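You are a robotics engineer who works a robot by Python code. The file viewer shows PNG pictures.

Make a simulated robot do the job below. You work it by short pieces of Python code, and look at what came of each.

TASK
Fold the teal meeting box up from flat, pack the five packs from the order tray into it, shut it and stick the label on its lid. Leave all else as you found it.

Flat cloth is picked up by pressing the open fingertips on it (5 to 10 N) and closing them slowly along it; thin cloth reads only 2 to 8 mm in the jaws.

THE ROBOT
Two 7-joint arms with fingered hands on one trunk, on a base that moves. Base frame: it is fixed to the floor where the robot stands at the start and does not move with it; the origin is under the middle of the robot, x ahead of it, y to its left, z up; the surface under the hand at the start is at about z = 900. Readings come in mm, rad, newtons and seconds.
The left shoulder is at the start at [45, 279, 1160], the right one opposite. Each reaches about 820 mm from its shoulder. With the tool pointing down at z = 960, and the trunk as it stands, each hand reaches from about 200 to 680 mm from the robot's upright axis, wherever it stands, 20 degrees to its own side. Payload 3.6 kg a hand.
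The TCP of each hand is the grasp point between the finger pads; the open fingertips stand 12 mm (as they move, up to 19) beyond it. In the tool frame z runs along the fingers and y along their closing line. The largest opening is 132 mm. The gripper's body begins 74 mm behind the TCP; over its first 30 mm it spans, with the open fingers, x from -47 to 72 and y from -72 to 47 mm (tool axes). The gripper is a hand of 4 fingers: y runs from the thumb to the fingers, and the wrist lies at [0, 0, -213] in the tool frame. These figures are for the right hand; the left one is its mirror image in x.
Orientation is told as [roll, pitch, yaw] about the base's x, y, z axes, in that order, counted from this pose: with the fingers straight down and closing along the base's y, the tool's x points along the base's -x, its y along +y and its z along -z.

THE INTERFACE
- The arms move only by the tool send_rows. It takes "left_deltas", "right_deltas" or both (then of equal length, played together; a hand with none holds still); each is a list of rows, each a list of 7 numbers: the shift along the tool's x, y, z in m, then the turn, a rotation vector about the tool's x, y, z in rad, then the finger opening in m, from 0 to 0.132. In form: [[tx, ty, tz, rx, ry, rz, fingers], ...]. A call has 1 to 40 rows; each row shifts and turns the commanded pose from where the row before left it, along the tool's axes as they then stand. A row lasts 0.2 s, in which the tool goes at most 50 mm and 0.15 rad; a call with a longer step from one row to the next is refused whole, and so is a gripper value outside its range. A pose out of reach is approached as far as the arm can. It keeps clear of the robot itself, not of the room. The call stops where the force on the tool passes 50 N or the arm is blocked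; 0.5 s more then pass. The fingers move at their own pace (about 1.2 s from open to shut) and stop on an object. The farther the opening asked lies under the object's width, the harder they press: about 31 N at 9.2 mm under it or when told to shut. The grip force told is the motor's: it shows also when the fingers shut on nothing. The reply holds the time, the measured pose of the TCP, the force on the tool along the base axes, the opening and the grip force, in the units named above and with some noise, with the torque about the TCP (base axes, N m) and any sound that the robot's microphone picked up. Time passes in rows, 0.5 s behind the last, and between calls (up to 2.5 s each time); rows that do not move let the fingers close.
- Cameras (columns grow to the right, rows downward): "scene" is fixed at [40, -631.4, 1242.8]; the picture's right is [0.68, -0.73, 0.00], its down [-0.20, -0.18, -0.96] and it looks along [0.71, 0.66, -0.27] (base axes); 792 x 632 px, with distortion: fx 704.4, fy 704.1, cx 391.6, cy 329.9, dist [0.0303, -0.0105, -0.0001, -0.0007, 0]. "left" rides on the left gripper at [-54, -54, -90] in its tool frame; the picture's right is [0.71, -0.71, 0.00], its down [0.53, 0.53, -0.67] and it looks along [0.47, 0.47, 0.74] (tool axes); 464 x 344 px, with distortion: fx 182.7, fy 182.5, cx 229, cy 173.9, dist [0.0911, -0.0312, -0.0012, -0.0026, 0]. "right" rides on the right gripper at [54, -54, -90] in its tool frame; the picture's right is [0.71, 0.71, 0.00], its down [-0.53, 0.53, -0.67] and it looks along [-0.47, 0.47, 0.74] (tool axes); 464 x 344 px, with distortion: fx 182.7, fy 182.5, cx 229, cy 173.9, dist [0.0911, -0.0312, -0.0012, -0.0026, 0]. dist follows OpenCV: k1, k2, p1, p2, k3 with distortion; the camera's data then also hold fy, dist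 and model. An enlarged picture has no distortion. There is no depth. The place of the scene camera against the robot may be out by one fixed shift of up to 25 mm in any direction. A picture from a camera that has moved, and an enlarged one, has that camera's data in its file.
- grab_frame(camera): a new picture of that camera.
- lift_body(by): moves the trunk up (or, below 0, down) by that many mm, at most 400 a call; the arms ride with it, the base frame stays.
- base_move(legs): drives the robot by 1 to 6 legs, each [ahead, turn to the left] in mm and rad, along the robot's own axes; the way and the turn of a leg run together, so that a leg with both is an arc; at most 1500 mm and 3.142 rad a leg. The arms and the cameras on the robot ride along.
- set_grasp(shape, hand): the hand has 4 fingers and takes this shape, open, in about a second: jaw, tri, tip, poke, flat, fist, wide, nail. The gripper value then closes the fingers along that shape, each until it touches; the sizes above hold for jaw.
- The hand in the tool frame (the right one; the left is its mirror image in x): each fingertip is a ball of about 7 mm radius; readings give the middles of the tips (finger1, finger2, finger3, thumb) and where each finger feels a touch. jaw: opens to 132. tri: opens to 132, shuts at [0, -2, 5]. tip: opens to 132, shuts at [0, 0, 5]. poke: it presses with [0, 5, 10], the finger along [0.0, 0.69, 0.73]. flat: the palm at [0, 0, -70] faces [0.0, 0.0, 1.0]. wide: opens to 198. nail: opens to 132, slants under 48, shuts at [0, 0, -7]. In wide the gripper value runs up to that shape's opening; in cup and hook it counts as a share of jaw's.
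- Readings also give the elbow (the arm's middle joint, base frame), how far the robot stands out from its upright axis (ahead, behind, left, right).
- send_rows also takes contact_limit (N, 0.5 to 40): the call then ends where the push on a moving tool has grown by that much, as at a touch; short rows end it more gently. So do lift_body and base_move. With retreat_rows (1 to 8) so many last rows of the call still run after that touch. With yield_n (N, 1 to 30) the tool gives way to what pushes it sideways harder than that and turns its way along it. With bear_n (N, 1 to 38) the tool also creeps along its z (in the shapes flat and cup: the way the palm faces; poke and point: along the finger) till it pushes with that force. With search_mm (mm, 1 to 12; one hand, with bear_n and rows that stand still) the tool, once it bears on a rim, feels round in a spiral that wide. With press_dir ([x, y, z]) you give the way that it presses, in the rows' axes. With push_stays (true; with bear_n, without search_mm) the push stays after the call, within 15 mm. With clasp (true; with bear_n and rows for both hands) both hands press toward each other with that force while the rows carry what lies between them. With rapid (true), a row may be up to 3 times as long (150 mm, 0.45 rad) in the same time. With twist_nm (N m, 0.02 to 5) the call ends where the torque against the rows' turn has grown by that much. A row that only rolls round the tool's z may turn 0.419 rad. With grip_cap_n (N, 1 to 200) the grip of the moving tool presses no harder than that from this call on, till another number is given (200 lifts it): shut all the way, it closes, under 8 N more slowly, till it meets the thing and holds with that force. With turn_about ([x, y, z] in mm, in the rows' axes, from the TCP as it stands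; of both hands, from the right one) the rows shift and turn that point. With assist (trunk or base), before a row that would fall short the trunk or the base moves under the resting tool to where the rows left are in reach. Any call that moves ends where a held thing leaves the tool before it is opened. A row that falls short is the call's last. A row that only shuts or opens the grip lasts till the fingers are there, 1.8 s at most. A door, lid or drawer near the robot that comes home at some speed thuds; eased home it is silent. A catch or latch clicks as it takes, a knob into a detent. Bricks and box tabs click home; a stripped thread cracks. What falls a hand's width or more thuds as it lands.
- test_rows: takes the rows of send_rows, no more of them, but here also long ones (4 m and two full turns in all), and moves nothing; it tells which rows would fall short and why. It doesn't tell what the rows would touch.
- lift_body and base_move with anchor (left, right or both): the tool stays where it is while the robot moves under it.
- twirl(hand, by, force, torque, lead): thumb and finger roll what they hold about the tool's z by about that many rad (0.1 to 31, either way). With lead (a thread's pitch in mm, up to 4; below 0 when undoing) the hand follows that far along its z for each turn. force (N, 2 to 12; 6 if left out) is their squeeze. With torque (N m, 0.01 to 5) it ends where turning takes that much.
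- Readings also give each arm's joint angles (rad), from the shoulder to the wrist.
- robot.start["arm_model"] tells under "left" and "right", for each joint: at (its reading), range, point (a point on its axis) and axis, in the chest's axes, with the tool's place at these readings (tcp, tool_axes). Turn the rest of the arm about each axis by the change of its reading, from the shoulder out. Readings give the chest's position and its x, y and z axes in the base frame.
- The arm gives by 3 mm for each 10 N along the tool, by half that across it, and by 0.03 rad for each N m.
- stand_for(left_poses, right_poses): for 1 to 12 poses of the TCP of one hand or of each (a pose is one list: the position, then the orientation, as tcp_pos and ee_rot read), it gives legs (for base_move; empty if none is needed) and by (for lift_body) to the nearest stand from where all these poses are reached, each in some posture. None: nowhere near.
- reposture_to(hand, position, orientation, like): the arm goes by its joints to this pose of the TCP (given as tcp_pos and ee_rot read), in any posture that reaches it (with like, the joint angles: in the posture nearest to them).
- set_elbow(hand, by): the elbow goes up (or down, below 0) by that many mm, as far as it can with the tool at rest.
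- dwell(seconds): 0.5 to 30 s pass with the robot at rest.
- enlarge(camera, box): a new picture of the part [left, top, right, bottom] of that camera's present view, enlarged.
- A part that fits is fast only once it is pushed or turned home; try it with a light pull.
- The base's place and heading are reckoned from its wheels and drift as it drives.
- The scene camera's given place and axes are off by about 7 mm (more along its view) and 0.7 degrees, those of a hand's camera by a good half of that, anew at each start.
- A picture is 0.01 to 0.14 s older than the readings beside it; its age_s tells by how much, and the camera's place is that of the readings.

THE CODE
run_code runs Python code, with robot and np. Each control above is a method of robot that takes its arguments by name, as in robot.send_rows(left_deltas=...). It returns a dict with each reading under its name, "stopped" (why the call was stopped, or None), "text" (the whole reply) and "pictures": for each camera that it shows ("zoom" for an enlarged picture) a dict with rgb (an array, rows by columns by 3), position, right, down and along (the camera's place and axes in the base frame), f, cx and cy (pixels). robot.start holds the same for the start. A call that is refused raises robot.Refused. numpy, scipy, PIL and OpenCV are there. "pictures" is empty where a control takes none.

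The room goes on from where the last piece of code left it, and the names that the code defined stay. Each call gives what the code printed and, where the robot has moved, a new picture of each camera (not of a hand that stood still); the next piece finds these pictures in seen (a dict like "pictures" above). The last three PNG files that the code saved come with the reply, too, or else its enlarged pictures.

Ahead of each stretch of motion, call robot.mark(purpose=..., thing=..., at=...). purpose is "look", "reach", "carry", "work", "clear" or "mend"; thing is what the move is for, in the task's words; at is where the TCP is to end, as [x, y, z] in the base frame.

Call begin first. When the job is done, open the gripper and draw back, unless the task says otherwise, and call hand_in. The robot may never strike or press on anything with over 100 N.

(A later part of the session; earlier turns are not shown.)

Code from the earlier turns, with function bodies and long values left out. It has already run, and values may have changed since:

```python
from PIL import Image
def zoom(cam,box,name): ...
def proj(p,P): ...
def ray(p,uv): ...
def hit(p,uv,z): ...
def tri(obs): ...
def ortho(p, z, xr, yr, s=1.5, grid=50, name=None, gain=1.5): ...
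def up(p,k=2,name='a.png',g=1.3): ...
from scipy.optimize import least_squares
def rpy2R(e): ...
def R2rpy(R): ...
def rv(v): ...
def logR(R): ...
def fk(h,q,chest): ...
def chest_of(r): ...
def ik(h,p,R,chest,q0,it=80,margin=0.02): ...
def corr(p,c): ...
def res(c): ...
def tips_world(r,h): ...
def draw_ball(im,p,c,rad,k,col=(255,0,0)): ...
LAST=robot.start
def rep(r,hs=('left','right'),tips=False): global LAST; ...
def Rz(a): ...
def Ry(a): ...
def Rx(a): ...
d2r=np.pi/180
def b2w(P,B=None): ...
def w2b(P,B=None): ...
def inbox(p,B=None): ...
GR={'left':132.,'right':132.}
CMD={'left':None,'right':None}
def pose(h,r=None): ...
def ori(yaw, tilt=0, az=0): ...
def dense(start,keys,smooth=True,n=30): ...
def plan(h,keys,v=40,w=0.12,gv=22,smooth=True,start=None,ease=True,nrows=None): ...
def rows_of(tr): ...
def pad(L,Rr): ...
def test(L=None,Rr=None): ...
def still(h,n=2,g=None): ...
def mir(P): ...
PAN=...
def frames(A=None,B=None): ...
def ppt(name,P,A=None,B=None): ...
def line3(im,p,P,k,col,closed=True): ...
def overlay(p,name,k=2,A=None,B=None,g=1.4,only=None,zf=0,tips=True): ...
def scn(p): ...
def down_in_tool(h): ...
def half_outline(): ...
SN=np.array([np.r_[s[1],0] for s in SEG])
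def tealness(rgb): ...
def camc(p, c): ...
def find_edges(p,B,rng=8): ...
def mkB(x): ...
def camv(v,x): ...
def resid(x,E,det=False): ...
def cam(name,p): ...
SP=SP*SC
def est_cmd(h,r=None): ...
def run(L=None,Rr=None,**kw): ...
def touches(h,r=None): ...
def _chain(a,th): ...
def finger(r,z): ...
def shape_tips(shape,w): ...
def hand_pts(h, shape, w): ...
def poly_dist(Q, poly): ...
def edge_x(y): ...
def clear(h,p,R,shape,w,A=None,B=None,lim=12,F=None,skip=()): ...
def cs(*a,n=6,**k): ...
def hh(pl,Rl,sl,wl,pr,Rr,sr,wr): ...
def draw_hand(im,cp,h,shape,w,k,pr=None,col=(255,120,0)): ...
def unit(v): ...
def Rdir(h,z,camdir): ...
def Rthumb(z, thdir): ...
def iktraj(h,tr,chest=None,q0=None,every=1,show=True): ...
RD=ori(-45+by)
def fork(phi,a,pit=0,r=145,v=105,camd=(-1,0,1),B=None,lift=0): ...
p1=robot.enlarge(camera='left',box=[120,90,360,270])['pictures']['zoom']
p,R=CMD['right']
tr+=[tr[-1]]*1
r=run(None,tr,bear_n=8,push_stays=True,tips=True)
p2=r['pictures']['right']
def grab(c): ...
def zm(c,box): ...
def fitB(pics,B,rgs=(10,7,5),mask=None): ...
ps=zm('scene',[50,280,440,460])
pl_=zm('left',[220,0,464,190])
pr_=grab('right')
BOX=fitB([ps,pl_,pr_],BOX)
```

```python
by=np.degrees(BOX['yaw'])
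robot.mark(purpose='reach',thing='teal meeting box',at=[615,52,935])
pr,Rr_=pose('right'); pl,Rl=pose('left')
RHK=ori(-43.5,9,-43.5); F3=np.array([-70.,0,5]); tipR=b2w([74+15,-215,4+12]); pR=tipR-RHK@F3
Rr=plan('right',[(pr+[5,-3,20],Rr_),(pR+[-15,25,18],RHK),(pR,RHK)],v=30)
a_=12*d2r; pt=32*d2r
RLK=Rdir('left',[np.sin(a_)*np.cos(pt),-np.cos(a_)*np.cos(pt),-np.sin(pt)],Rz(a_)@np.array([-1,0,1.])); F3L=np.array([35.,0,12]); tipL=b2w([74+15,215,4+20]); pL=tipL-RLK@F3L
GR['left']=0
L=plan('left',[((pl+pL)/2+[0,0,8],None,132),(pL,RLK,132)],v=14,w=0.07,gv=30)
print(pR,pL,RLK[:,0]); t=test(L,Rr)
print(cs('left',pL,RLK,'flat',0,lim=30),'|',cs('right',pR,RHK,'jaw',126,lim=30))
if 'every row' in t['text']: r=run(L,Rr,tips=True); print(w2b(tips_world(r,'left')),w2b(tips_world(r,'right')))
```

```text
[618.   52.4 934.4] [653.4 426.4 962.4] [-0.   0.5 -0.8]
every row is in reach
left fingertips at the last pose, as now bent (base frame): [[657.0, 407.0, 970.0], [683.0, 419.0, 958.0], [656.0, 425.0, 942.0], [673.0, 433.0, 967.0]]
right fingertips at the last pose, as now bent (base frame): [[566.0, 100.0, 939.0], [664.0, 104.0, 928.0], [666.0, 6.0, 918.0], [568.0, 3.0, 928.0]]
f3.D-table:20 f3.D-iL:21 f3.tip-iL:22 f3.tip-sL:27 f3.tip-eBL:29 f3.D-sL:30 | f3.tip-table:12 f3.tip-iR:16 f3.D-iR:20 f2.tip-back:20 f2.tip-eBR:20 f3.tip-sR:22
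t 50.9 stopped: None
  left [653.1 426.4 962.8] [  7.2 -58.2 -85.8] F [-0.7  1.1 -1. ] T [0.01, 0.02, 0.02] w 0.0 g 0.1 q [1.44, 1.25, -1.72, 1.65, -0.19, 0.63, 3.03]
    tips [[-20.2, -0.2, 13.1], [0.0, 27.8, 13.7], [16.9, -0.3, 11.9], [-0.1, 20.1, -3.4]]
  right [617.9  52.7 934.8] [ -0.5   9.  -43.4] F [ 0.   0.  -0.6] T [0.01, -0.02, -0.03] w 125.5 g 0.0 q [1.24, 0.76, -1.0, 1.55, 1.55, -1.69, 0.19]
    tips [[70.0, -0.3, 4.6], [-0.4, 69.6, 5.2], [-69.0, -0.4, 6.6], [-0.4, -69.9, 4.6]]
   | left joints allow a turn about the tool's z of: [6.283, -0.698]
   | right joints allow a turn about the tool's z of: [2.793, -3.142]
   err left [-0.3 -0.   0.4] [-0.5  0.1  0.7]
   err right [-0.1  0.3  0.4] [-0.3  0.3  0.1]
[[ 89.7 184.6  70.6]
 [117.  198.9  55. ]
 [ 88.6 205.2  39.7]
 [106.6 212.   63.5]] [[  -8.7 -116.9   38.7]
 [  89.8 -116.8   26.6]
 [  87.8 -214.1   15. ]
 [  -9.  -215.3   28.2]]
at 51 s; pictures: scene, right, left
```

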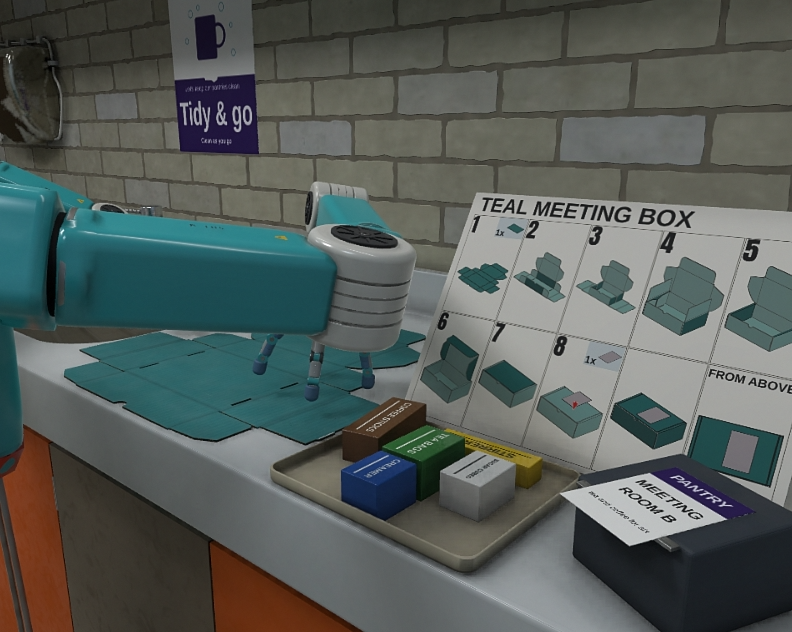

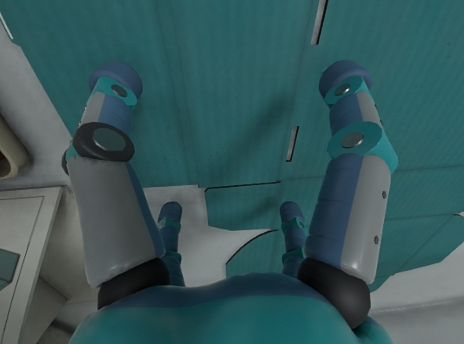

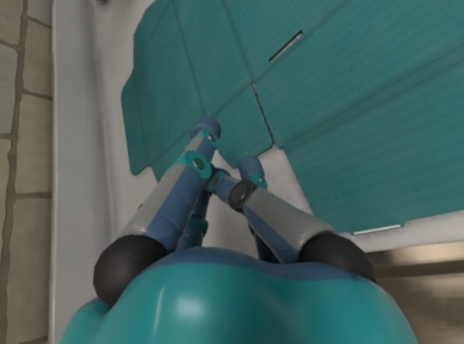

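```python
def shape_tips(shape,w):
    r=w/2+7
    if shape=='jaw': return [(r,5)]*4
    if shape=='flat': return [(18,12.5),(27,13.5),(18,12.5),(-20,-3.5)]
    if shape=='poke': return [(19,-27),(19,-27),(19,-27),(-1,5.5)]
    if shape=='tip': return [(96,-9),(r,5),(96,-9),(r,5)]
    if shape=='nail': z=-7 if w<48 else 5; return [(96,-9),(r,z),(96,-9),(r,z)]
robot.mark(purpose='reach',thing='teal meeting box',at=[653,436,926])
pl,Rl=CMD['left']; pr,Rr_=CMD['right']
r=run(plan('left',[(pl+[0,10,-31],Rl)],v=14),plan('right',[(pr+[0,0,-6],Rr_)],v=4),quiet=True)
pl,Rl=CMD['left']; r=run(plan('left',[(pl+[0,0,-10],Rl)],v=2.5,ease=False),contact_limit=2.5); print(touches('left'))
pr,Rr_=CMD['right']; r=run(None,plan('right',[(pr+[0,0,-10],Rr_)],v=2.5,ease=False),contact_limit=2.5); print(touches('right'))
print(w2b(tips_world(r,'left'))[2],w2b(tips_world(r,'right'))[2], r['left_contact_force'])
```

```text
t 53.8 stopped: stopped in row 4 (left hand): the force on the tool changed by as much as was asked; the commanded pose now lies on the row's line, as far along as the tool got
  left [653.1 436.  926.1] [  7.3 -58.2 -85.9] F [-0.2 -0.3  1.9] T [-0.01, -0.02, -0.01] w 0.0 g 0.1 q [1.47, 1.21, -1.88, 1.6, 0.02, 0.63, 2.8]
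   | left_touch: [-, -, [20.8, -2.6, 13.5], -]
   | left joints allow a turn about the tool's z of: [6.283, -0.698]
   | stopped in row 4 (left hand): the force on the tool changed by as much as was asked; the commanded pose now lies on the row's line, as far along as the tool got
   err left [-2.1  0.4  4. ] [ 0.  -0.1  0.1]
[None, None, array([652.3, 435.3, 901.2]), None]
t 55.2 stopped: stopped in row 4 (right hand): the force on the tool changed by as much as was asked; the commanded pose now lies on the row's line, as far along as the tool got
  right [616.8  50.6 921.9] [ -0.5   8.7 -43.5] F [-0.9 -0.3  1. ] T [-0.1, -0.07, -0.04] w 125.6 g 0.1 q [1.23, 0.76, -1.0, 1.55, 1.54, -1.67, 0.19]
   | left_touch: [-, -, [23.3, -3.4, 14.8], -]
   | right_touch: [-, -, [-74.3, 2.1, 11.8], -]
   | right joints allow a turn about the tool's z of: [2.793, -3.142]
   | stopped in row 4 (right hand): the force on the tool changed by as much as was asked; the commanded pose now lies on the row's line, as far along as the tool got
   err right [0.  0.  4.3] [-0.2 -0.2 -0.1]
[None, None, array([670.1,   2.7, 899. ]), None]
[ 89.5 213.2   3. ] [  87.5 -216.4    3.9] [-0.5, -0.6, 3.9]
at 55 s; pictures: scene, right, left
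```

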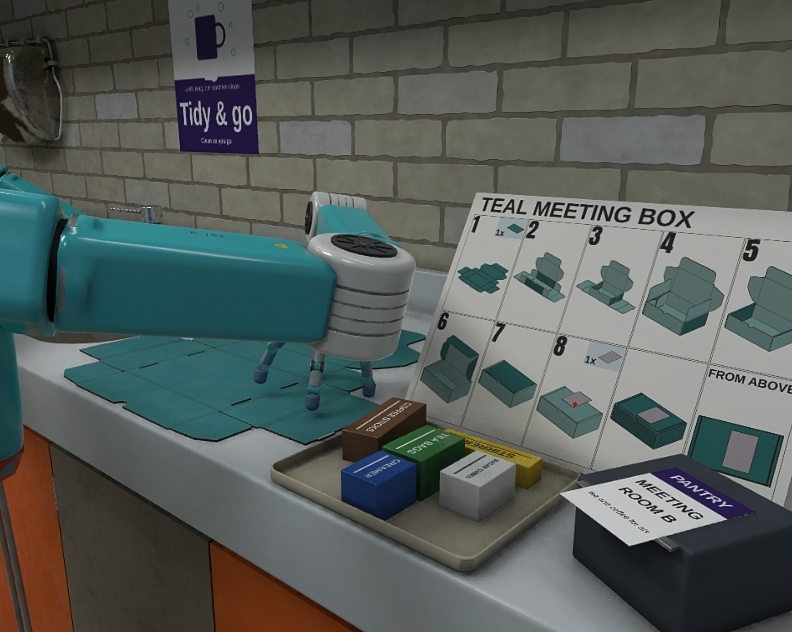

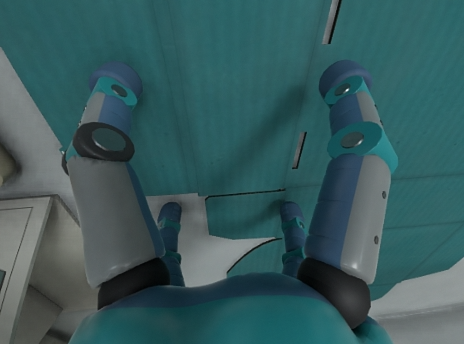

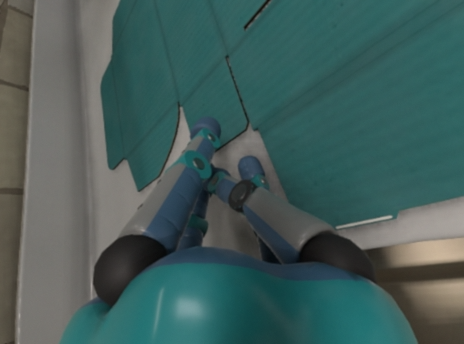

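```python
robot.mark(purpose='work',thing='teal meeting box',at=[553,51,922])
pl,Rl=pose('left'); pr,Rr_=pose('right')
L=plan('left',[(pl+[-65,0,0],Rl)],v=9,start=(pl,Rl,132)); Rr=plan('right',[(pr+[-64,0,-0.7],Rr_)],v=9,nrows=len(L)-1,start=(pr,Rr_,126))
r=run(L,Rr)
BOX['c']=BOX['c']+[-55,0,0]
ps=zm('scene',[20,280,440,480]); pl_=grab('left'); pr_=grab('right')
BOX=fitB([ps,pl_,pr_],BOX); overlay(ps,'a.png',1.3);
print(w2b(tips_world(r,'left'))[2],w2b(tips_world(r,'right'))[2])
```

```text
t 57.4 stopped: None
  left [587.9 436.  927.7] [  7.5 -58.2 -86.3] F [1.7 0.4 3.9] T [-0.05, 0.0, 0.02] w 0.0 g 0.0 q [1.47, 1.37, -1.9, 1.89, -0.0, 0.49, 2.76]
  right [554.   49.8 922.4] [ -0.5   8.7 -43.4] F [ 1.7 -1.5  2.4] T [-0.16, -0.14, 0.04] w 126.0 g 0.1 q [1.16, 0.85, -0.98, 1.86, 1.55, -1.67, 0.38]
   | left_touch: [-, -, [19.6, -3.9, 19.0], -]
   | right_touch: [-, -, [-73.8, 0.6, 9.7], -]
   | left joints allow a turn about the tool's z of: [6.283, -0.873]
   | right joints allow a turn about the tool's z of: [2.618, -3.316]
   err left [-0.7  1.2  0.9] [-0.  -0.2 -0. ]
   err right [ 1.2 -0.8  1.2] [ 0.  -0.   0.2]
fit [517.1 216.4] 1.68 [(85, 0.27), (64, 0.51), (24, 1.41)]
[ 78.6 213.6   5.2] [  80.1 -215.6    4.4]
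at 57 s; pictures: scene, right, left, a.png
```

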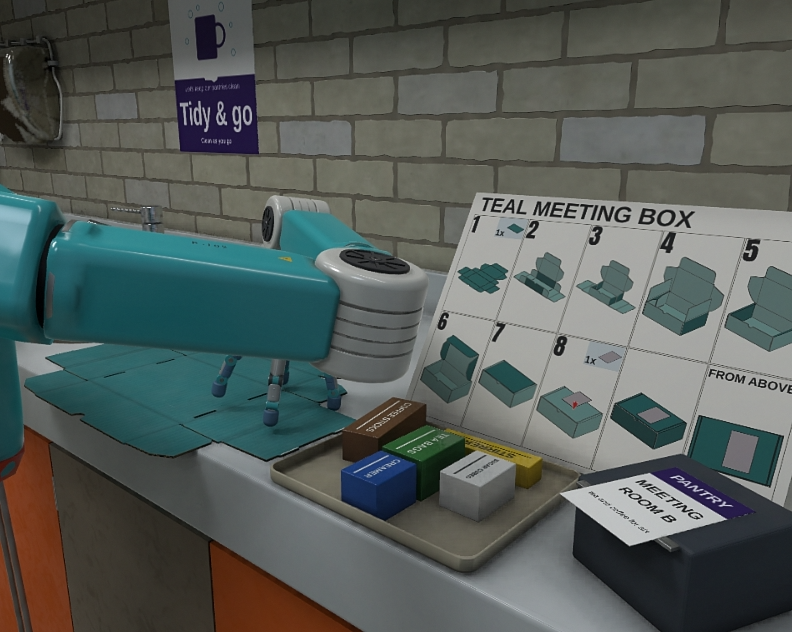

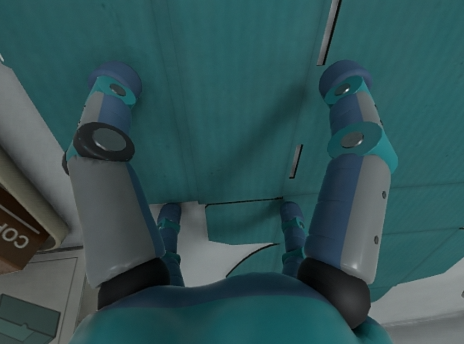

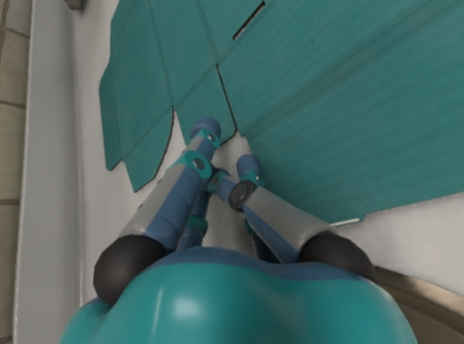

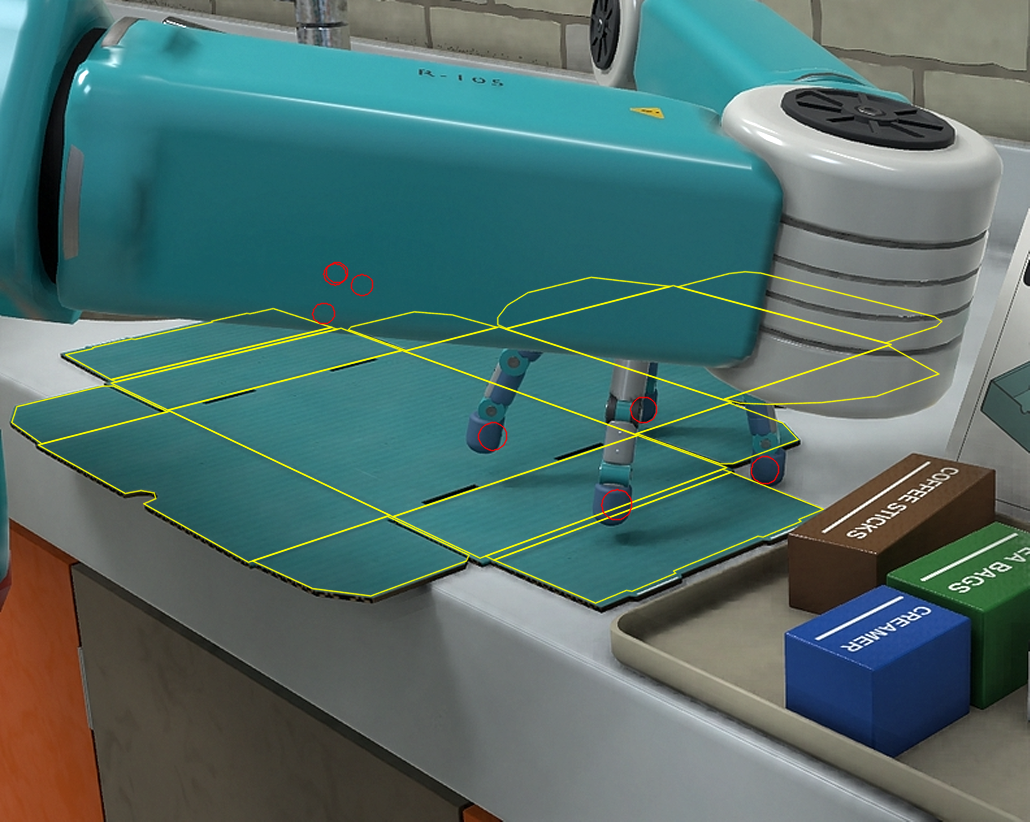

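```python
robot.mark(purpose='work',thing='teal meeting box',at=[488,50,922])
x_before=pose('right')[0][0]
r=rep(robot.base_move(legs=[[-66,0]])); print(r['robot x, y, heading'])
for h in('left','right'): CMD[h]=est_cmd(h)
BOX['c']=BOX['c']+[pose('right')[0][0]-x_before,0,0]
ps=zm('scene',[0,280,420,500]); pl_=grab('left'); pr_=grab('right')
mk_=lambda P:P[0]>-40
fitB([ps],BOX,mask=mk_); BOX=fitB([pl_,pr_,zm('left',[200,0,400,150]),zm('right',[120,150,330,290])],BOX,mask=mk_); overlay(ps,'a.png',1.3);
print(w2b(tips_world(r,'left'))[2],w2b(tips_world(r,'right'))[2])
```

```text
t 59.0 stopped: None
  left [520.7 436.3 927.6] [  7.5 -58.1 -86.3] F [0.1 1.5 5.3] T [0.04, 0.06, 0.0] w 0.0 g 0.1 q [1.47, 1.37, -1.9, 1.89, -0.01, 0.49, 2.76]
  right [485.7  50.2 922.3] [ -0.5   8.7 -43.4] F [-0.8  1.5  2.3] T [-0.13, -0.15, 0.01] w 125.4 g 0.1 q [1.16, 0.85, -0.98, 1.86, 1.55, -1.67, 0.38]
   | left_touch: [-, -, [23.1, -4.7, 13.6], -]
   | right_touch: [-, -, [-73.5, 1.4, 11.1], -]
[69.7, 222.0, -0.0]
fit [448.8 217.6] 1.19 [(22, 0.14)]
fit [448.4 216.9] 1.79 [(65, 0.38), (45, 0.43), (4, 0.74), (39, 0.53)]
[ 80.5 216.9   3.4] [  79.6 -216.5    3.9]
at 59 s; pictures: scene, right, left, a.png
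```

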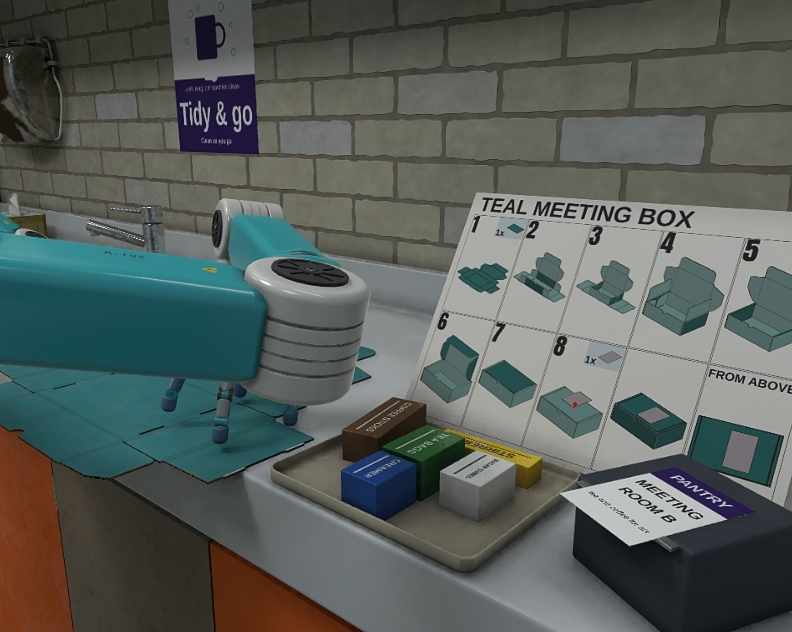

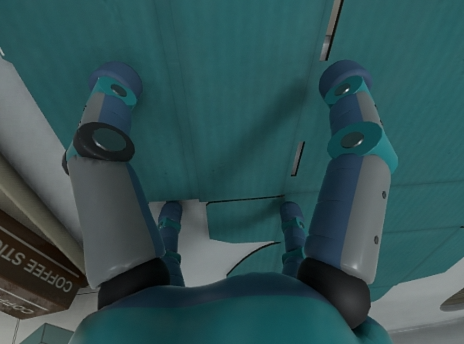

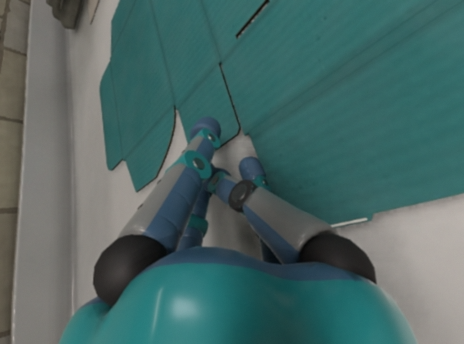

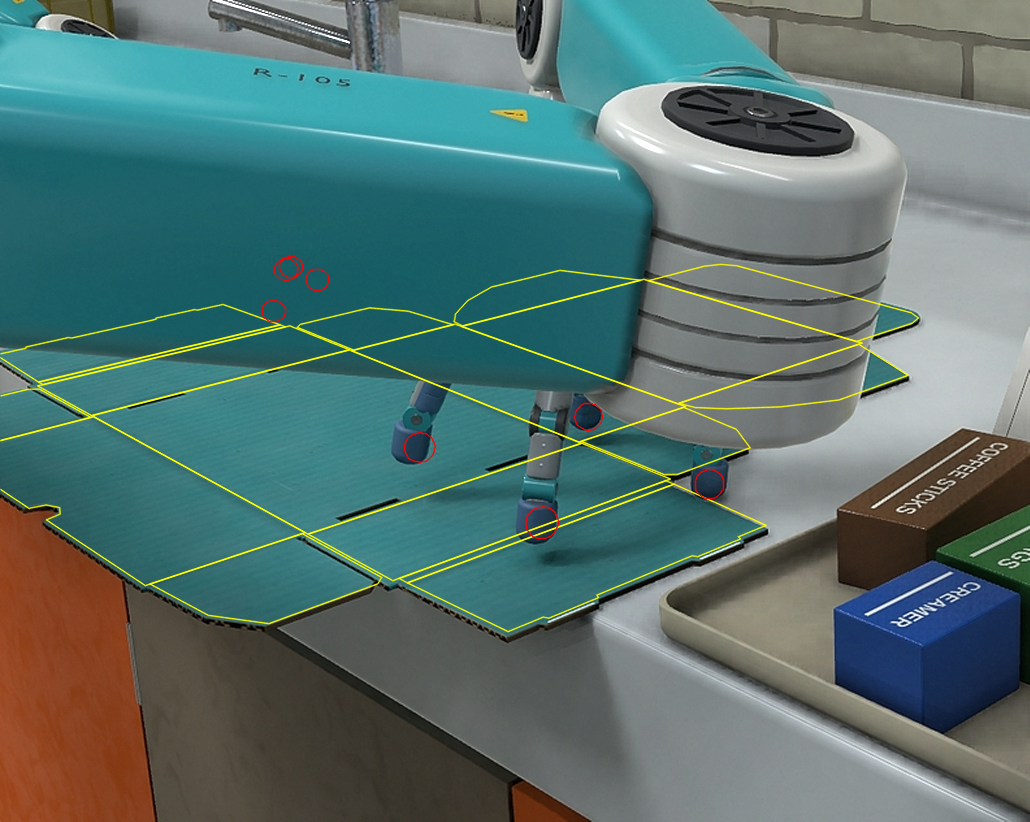

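```python
by=np.degrees(BOX['yaw'])
def fork(F,a,pit=3,r=145,v=128,w=95,lift=0,roll=0):
    Rl,t=F['lid']
    z=np.array([np.sin(a*d2r)*np.cos(pit*d2r),-np.cos(a*d2r)*np.cos(pit*d2r),-np.sin(pit*d2r)])
    R=Rdir('left',z,Rz(a*d2r)@np.array([-1,0,1.]))@Rz(roll*d2r)
    P=np.array([77+r,v,-3-7+lift])-R@np.array([w/2+7,0,5])
    return Rl@P+t,Rl@R
PIV=np.array([413,217,899.6]); VAX=Rz(BOX['yaw'])@np.array([0,1.,0])
def tilted(F,ang):
    Rt=rv(-VAX*ang*d2r); return {k:(Rt@R,PIV+Rt@(t-PIV)) for k,(R,t) in F.items()}
FT=tilted(frames(),17)
kW=fork(FT,15,v=205,lift=-14); print(kW[0])
robot.mark(purpose='reach',thing='teal meeting box',at=[434,217,916])
pl,Rl=pose('left'); pr,Rr_=pose('right')
RD=ori(-45+by); pD=b2w([-14.5,0,12+7])
Rr=plan('right',[(pr+[3,4,18],Rr_),(pD+[8,-25,20],RD),(pD,RD)],v=30)
L=plan('left',[(pl+[8,4,28],Rl),(kW[0]+[-25,8,-5],None),(kW[0],kW[1])],v=25,w=0.1)
L=plan('left',[(pl+[8,4,28],Rl),(kW[0],kW[1])],v=25,w=0.1)
t=test(L,Rr)
print(cs('left',*kW,'jaw',132,F=FT,lim=30)); print(cs('left',*kW,'jaw',132,lim=30))
if 'every row' in t['text']:
    r=run(L,Rr); r=rep(robot.set_grasp(shape='jaw',hand='left'),['left'],True); GR['left']=132
```

```text
[ 642.2  430.1 1006.8]
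every row is in reach
left fingertips at the last pose, as now bent (base frame): [[641.0, 418.0, 1027.0], [672.0, 426.0, 1015.0], [651.0, 421.0, 990.0], [660.0, 441.0, 1013.0]]
right fingertips at the last pose, as now bent (base frame): [[382.0, 265.0, 915.0], [481.0, 268.0, 916.0], [484.0, 170.0, 916.0], [386.0, 166.0, 915.0]]
th.tip-eBL:28 th.D-eBL:28 f3.D-table:30
f3.D-table:30
t 61.4 stopped: None
  left [ 643.   432.8 1007.2] [  94.4  -73.6 -167.4] F [-0.5 -0.1  0.6] T [0.0, 0.01, 0.0] w 0.0 g 0.1 q [1.16, 1.11, -1.47, 1.33, 0.43, 0.92, 2.28]
  right [435.5 216.8 919.1] [  0.2  -0.4 -43.5] F [ 0.1  0.2 -0.6] T [0.0, 0.01, 0.03] w 125.9 g 0.0 q [1.35, 0.37, -1.15, 1.8, 1.37, -1.71, 0.82]
   | left joints allow a turn about the tool's z of: [6.109, -0.873]
   | right joints allow a turn about the tool's z of: [2.269, -3.84]
   err left [0.8 2.7 0.4] [ 0.2  0.1 -0.1]
   err right [ 1.6  0.3 -2.4] [-0.1 -0.4 -0.3]
t 62.3 stopped: None
  left [ 642.8  432.5 1007. ] [  94.3  -73.6 -167.1] F [-0.2 -0.7  0. ] T [-0.06, 0.0, 0.01] w 131.8 g 0.0 q [1.16, 1.11, -1.47, 1.33, 0.43, 0.92, 2.28]
    tips [[-67.3, 0.0, 8.2], [-0.5, 67.3, 9.2], [71.2, 0.2, 6.4], [0.2, -67.6, 6.7]]
at 62 s; pictures: scene, right, left
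```

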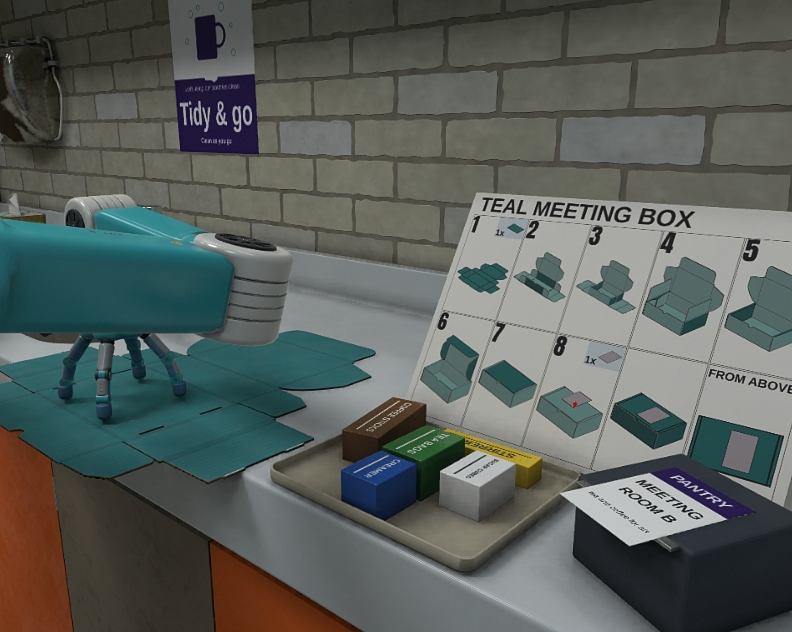

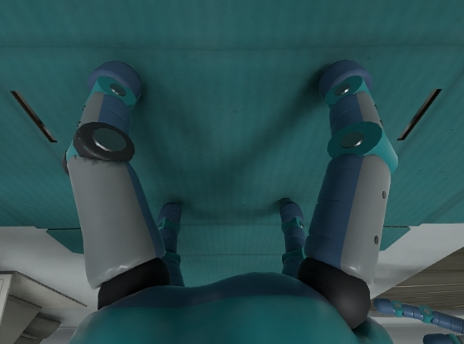

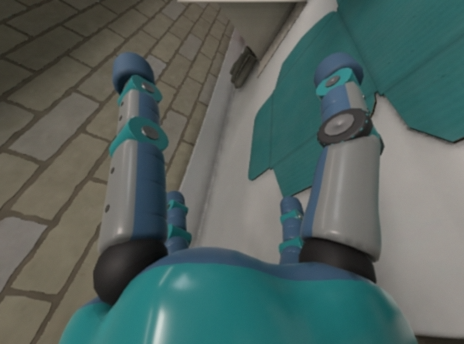

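```python
robot.mark(purpose='work',thing='teal meeting box',at=[430,217,920])
p,R=CMD['right']; p1=np.array([pD[0],pD[1],913.5])
tr=plan('right',[(p1,RD)],v=3); tr+=[tr[-1]]*3
for a in np.linspace(0,17,11)[1:]:
    Rt=rv(-VAX*a*d2r); tr.append((PIV+Rt@(p1-PIV),Rt@RD,126))
tr+=[tr[-1]]*2
test(None,tr)
r=run(None,tr,bear_n=10,push_stays=True,tips=True)
ps=zm('scene',[0,230,420,500]); pl_=grab('left')
def ovF(p,name,F,k=2,g=1.5,only=None,tips=True,zf=0):
    im=up(p,k,name,g)
    for n,(par,hp,ax,poly) in PAN.items():
        if only is not None and n not in only: continue
        R,t=F[n]; line3(im,p,np.array([(u,v,zf) for u,v in poly])@R.T+t,k,(255,255,0))
    if tips:
        for h in('left','right'):
            for c in tips_world(LAST,h):
                d=c-p['position']
                if d@p['along']>0.5*np.linalg.norm(d): draw_ball(im,p,c,7,k)
    Image.fromarray(im).save(name); return im
ovF(ps,'a.png',FT,1.3); ovF(pl_,'b.png',FT,2);
```

```text
every row is in reach
right fingertips at the last pose, as now bent (base frame): [[379.0, 264.0, 901.0], [474.0, 268.0, 930.0], [477.0, 169.0, 930.0], [383.0, 165.0, 901.0]]
t 66.2 stopped: None
  right [427.4 218.1 919.3] [ 11.9 -11.5 -44.1] F [-0.2 -0.3 11.5] T [-0.07, 0.29, -0.05] w 125.2 g 0.0 q [1.38, 0.38, -1.24, 2.01, 1.12, -1.73, 1.0]
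    tips [[70.0, -0.3, 4.6], [-0.4, 69.6, 5.2], [-69.9, -0.7, 5.2], [0.5, -69.2, 5.2]]
   | right_touch: [[73.0, -1.2, 11.0], [-0.6, 70.3, 11.6], [-71.5, 0.1, 11.2], [0.2, -72.8, 11.1]]
   | right joints allow a turn about the tool's z of: [2.094, -4.189]
   err right [-1.5  1.8  0.3] [0.1 0.5 0.3]
at 66 s; pictures: scene, right, a.png, b.png
```

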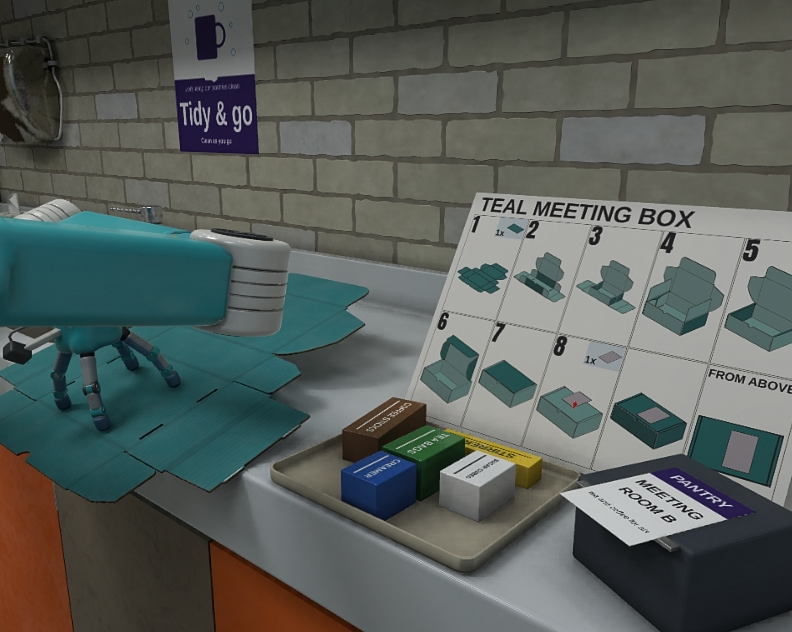

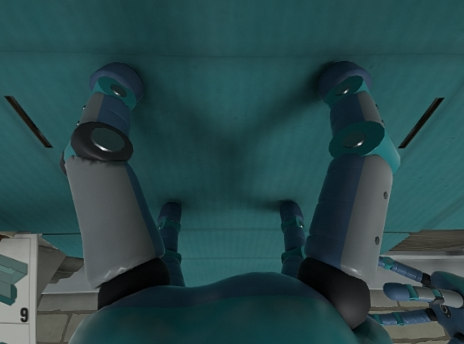

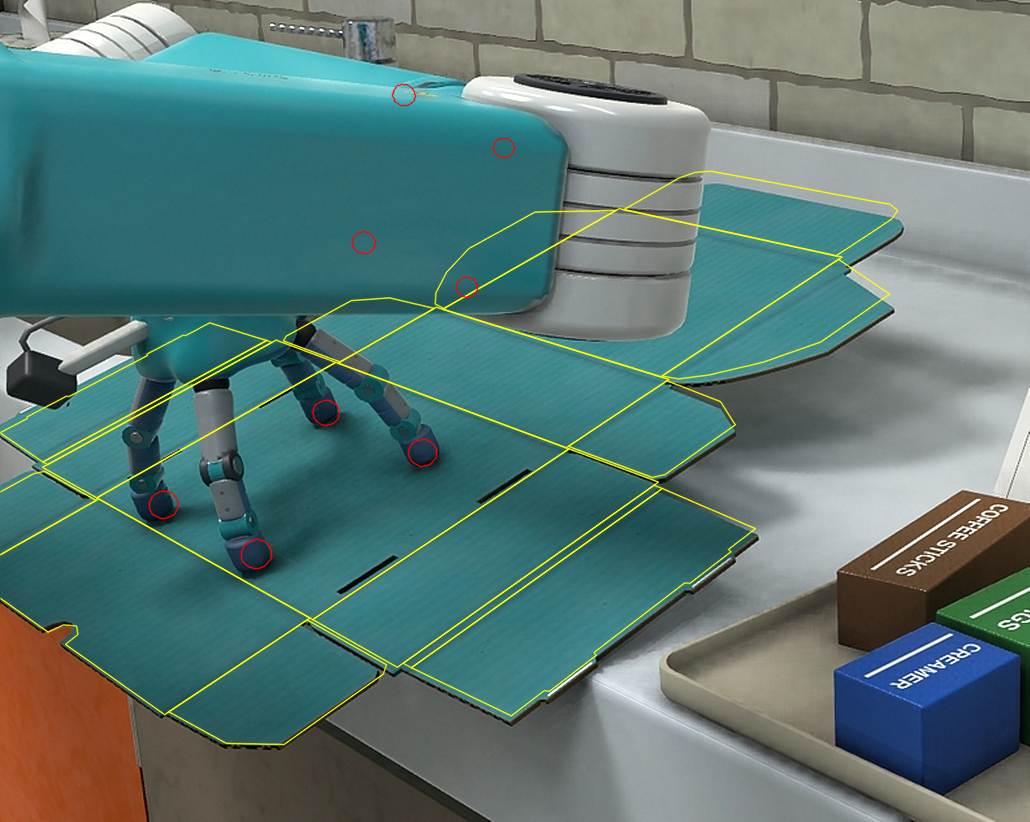

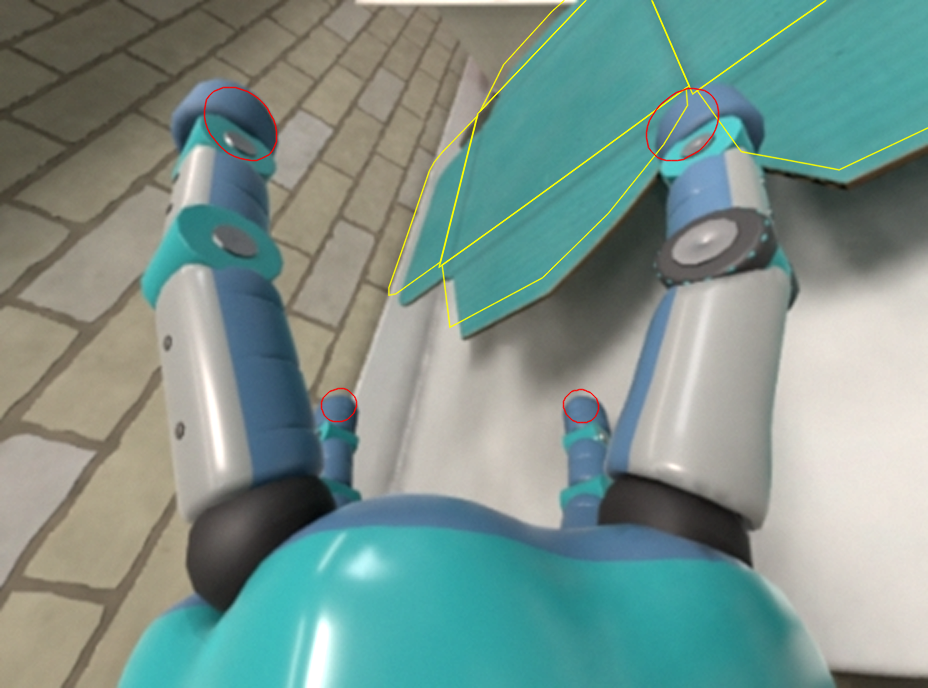

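```python
robot.mark(purpose='reach',thing='lid of the teal meeting box',at=[650,350,1015])
FT2=tilted(frames({'back':-1.5}),16.6)
CMD['left']=est_cmd('left')
k1=fork(FT2,15,v=185,lift=-12); k2=fork(FT2,15,v=124,lift=-9); k3=fork(FT2,15,v=124,lift=-3)
L=plan('left',[(k1[0],k1[1],95),(k2[0],k2[1],95),(k3[0],k3[1],95)],v=14,gv=18)
for k in L: print(cs('left',k[0],k[1],'jaw',k[2],F=FT2,n=3),end=' | ')
r=run(L,tips=True)
pl_=grab('left'); ovF(pl_,'b.png',FT2,2);
```

```text
|  |  |  | f3.tip-fL:12 | f3.tip-fL:12 | f3.tip-fL:11 | f3.P-fL:6 f3.tip-fL:10 | f3.P-fL:2 f3.tip-fL:3 | t 68.2 stopped: None
  left [ 645.7  347.9 1013.1] [  94.8  -75.2 -167.8] F [-0.1 -0.2  0.6] T [-0.01, 0.02, -0.01] w 94.6 g 0.0 q [1.19, 0.99, -1.44, 1.42, 0.46, 0.7, 2.26]
    tips [[-54.0, -0.1, 4.9], [-0.1, 53.4, 5.2], [54.5, -0.2, 5.0], [-0.2, -54.3, 5.4]]
   | right_touch: [[73.0, 0.5, 11.3], [1.2, 71.8, 11.1], [-68.4, 0.0, 10.3], [-0.3, -73.0, 10.3]]
   | left joints allow a turn about the tool's z of: [6.283, -1.047]
   err left [ 1.2 -1.3  0.7] [-0.2 -0.2 -0.2]
at 68 s; pictures: scene, left, b.png
```

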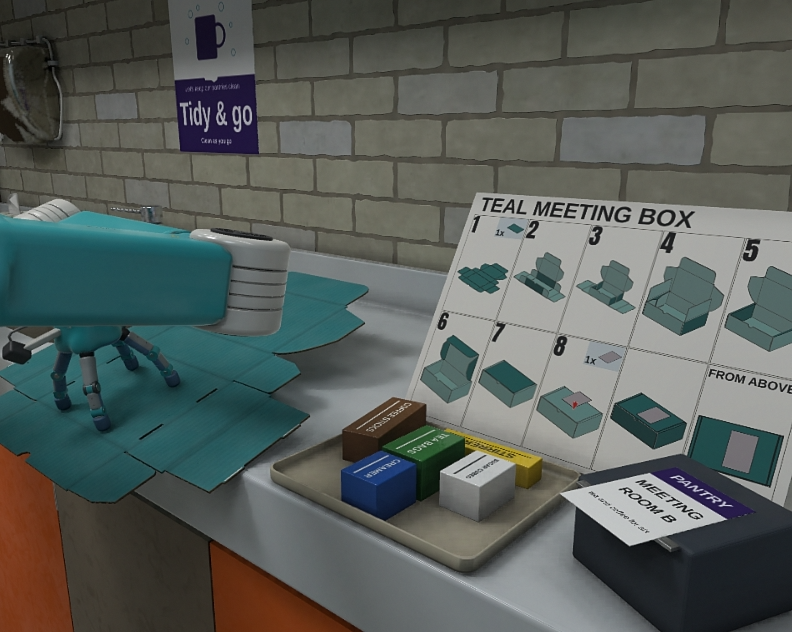

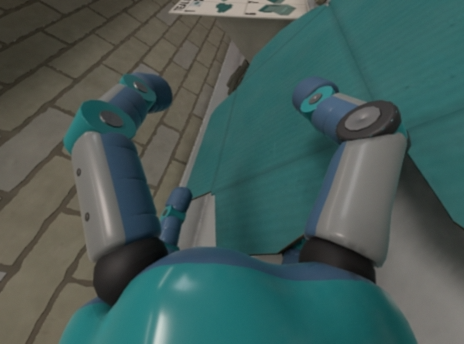

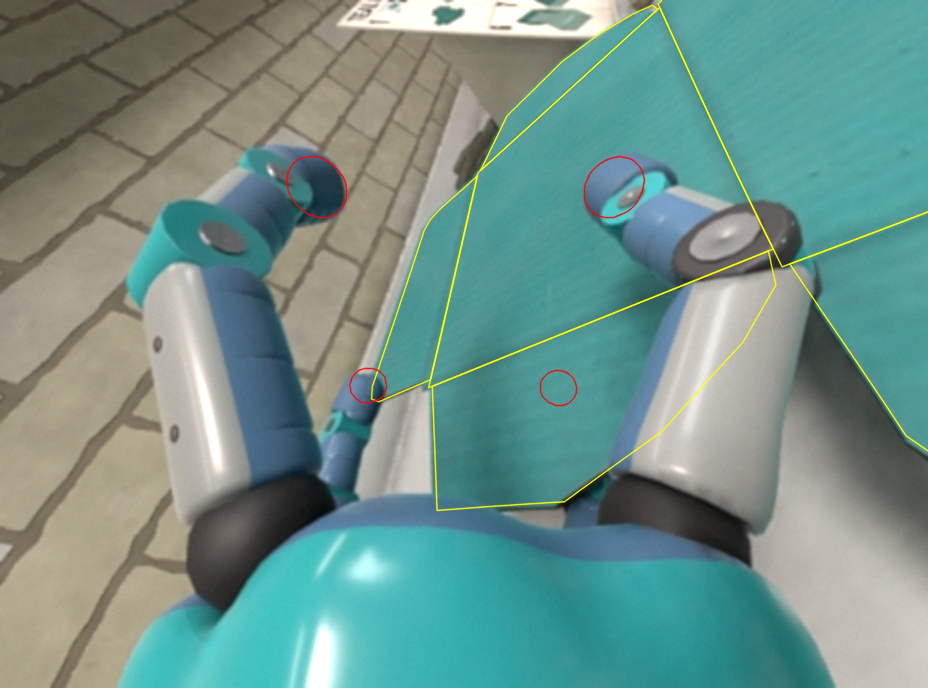

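```python
robot.mark(purpose='work',thing='back wall of the teal meeting box',at=[434,217,914])
p,R=CMD['right']; tr=[(p,R,126)]
for a in np.linspace(0,16.7,11)[1:]:
    Rt=rv(VAX*a*d2r); tr.append((PIV+Rt@(p-PIV),Rt@R,126))
tr+=[tr[-1]]*3
r=run(None,tr,bear_n=18,push_stays=True,tips=True); rep(r,['left'],True)
tp=w2b(tips_world(r,'left')[2]); print(tp,np.degrees(np.arctan2(tp[2]+1.5,tp[0]-77))+np.degrees(8.5/145))
A={'back':28}
overlay(zm('scene',[0,230,420,500]),'a.png',1.3,A); overlay(grab('left'),'b.png',2,A); overlay(grab('right'),'c.png',2,A);
```

```text
t 71.3 stopped: None
  right [432.3 217.3 914.6] [  0.5  -0.3 -42.8] F [-2.3 -0.4 17.9] T [-0.17, -0.16, -0.07] w 126.3 g 0.0 q [1.34, 0.37, -1.15, 1.8, 1.36, -1.71, 0.81]
    tips [[69.6, -0.2, 4.4], [-0.4, 69.6, 5.2], [-69.9, -0.1, 6.3], [0.1, -70.4, 4.9]]
   | left_touch: [-, -, [48.8, -1.3, 5.9], -]
   | right_touch: [[69.9, 0.2, 10.4], [0.3, 74.3, 11.3], [-73.2, 0.0, 10.1], [0.4, -73.8, 10.8]]
   | right joints allow a turn about the tool's z of: [2.269, -3.84]
   err right [ 0.6 -0.8  3.5] [ 0.2 -0.  -0.1]
t 71.3 stopped: None
  left [ 645.   349.2 1013.8] [  94.6  -75.3 -167.5] F [ 0.   1.  -2.9] T [0.0, 0.03, 0.0] w 95.8 g 0.0 q [1.19, 0.99, -1.44, 1.42, 0.46, 0.7, 2.26]
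    tips [[-54.0, -0.1, 4.9], [-0.1, 53.4, 5.2], [54.5, -0.2, 5.0], [-0.2, -54.3, 5.4]]
   | left_touch: [-, -, [48.8, -1.3, 5.9], -]
   | right_touch: [[69.9, 0.2, 10.4], [0.3, 74.3, 11.3], [-73.2, 0.0, 10.1], [0.4, -73.8, 10.8]]
   | right joints allow a turn about the tool's z of: [2.269, -3.84]
[215.4 123.8  58.6] 26.850867895898336
at 71 s; pictures: scene, right, a.png, b.png, c.png
```

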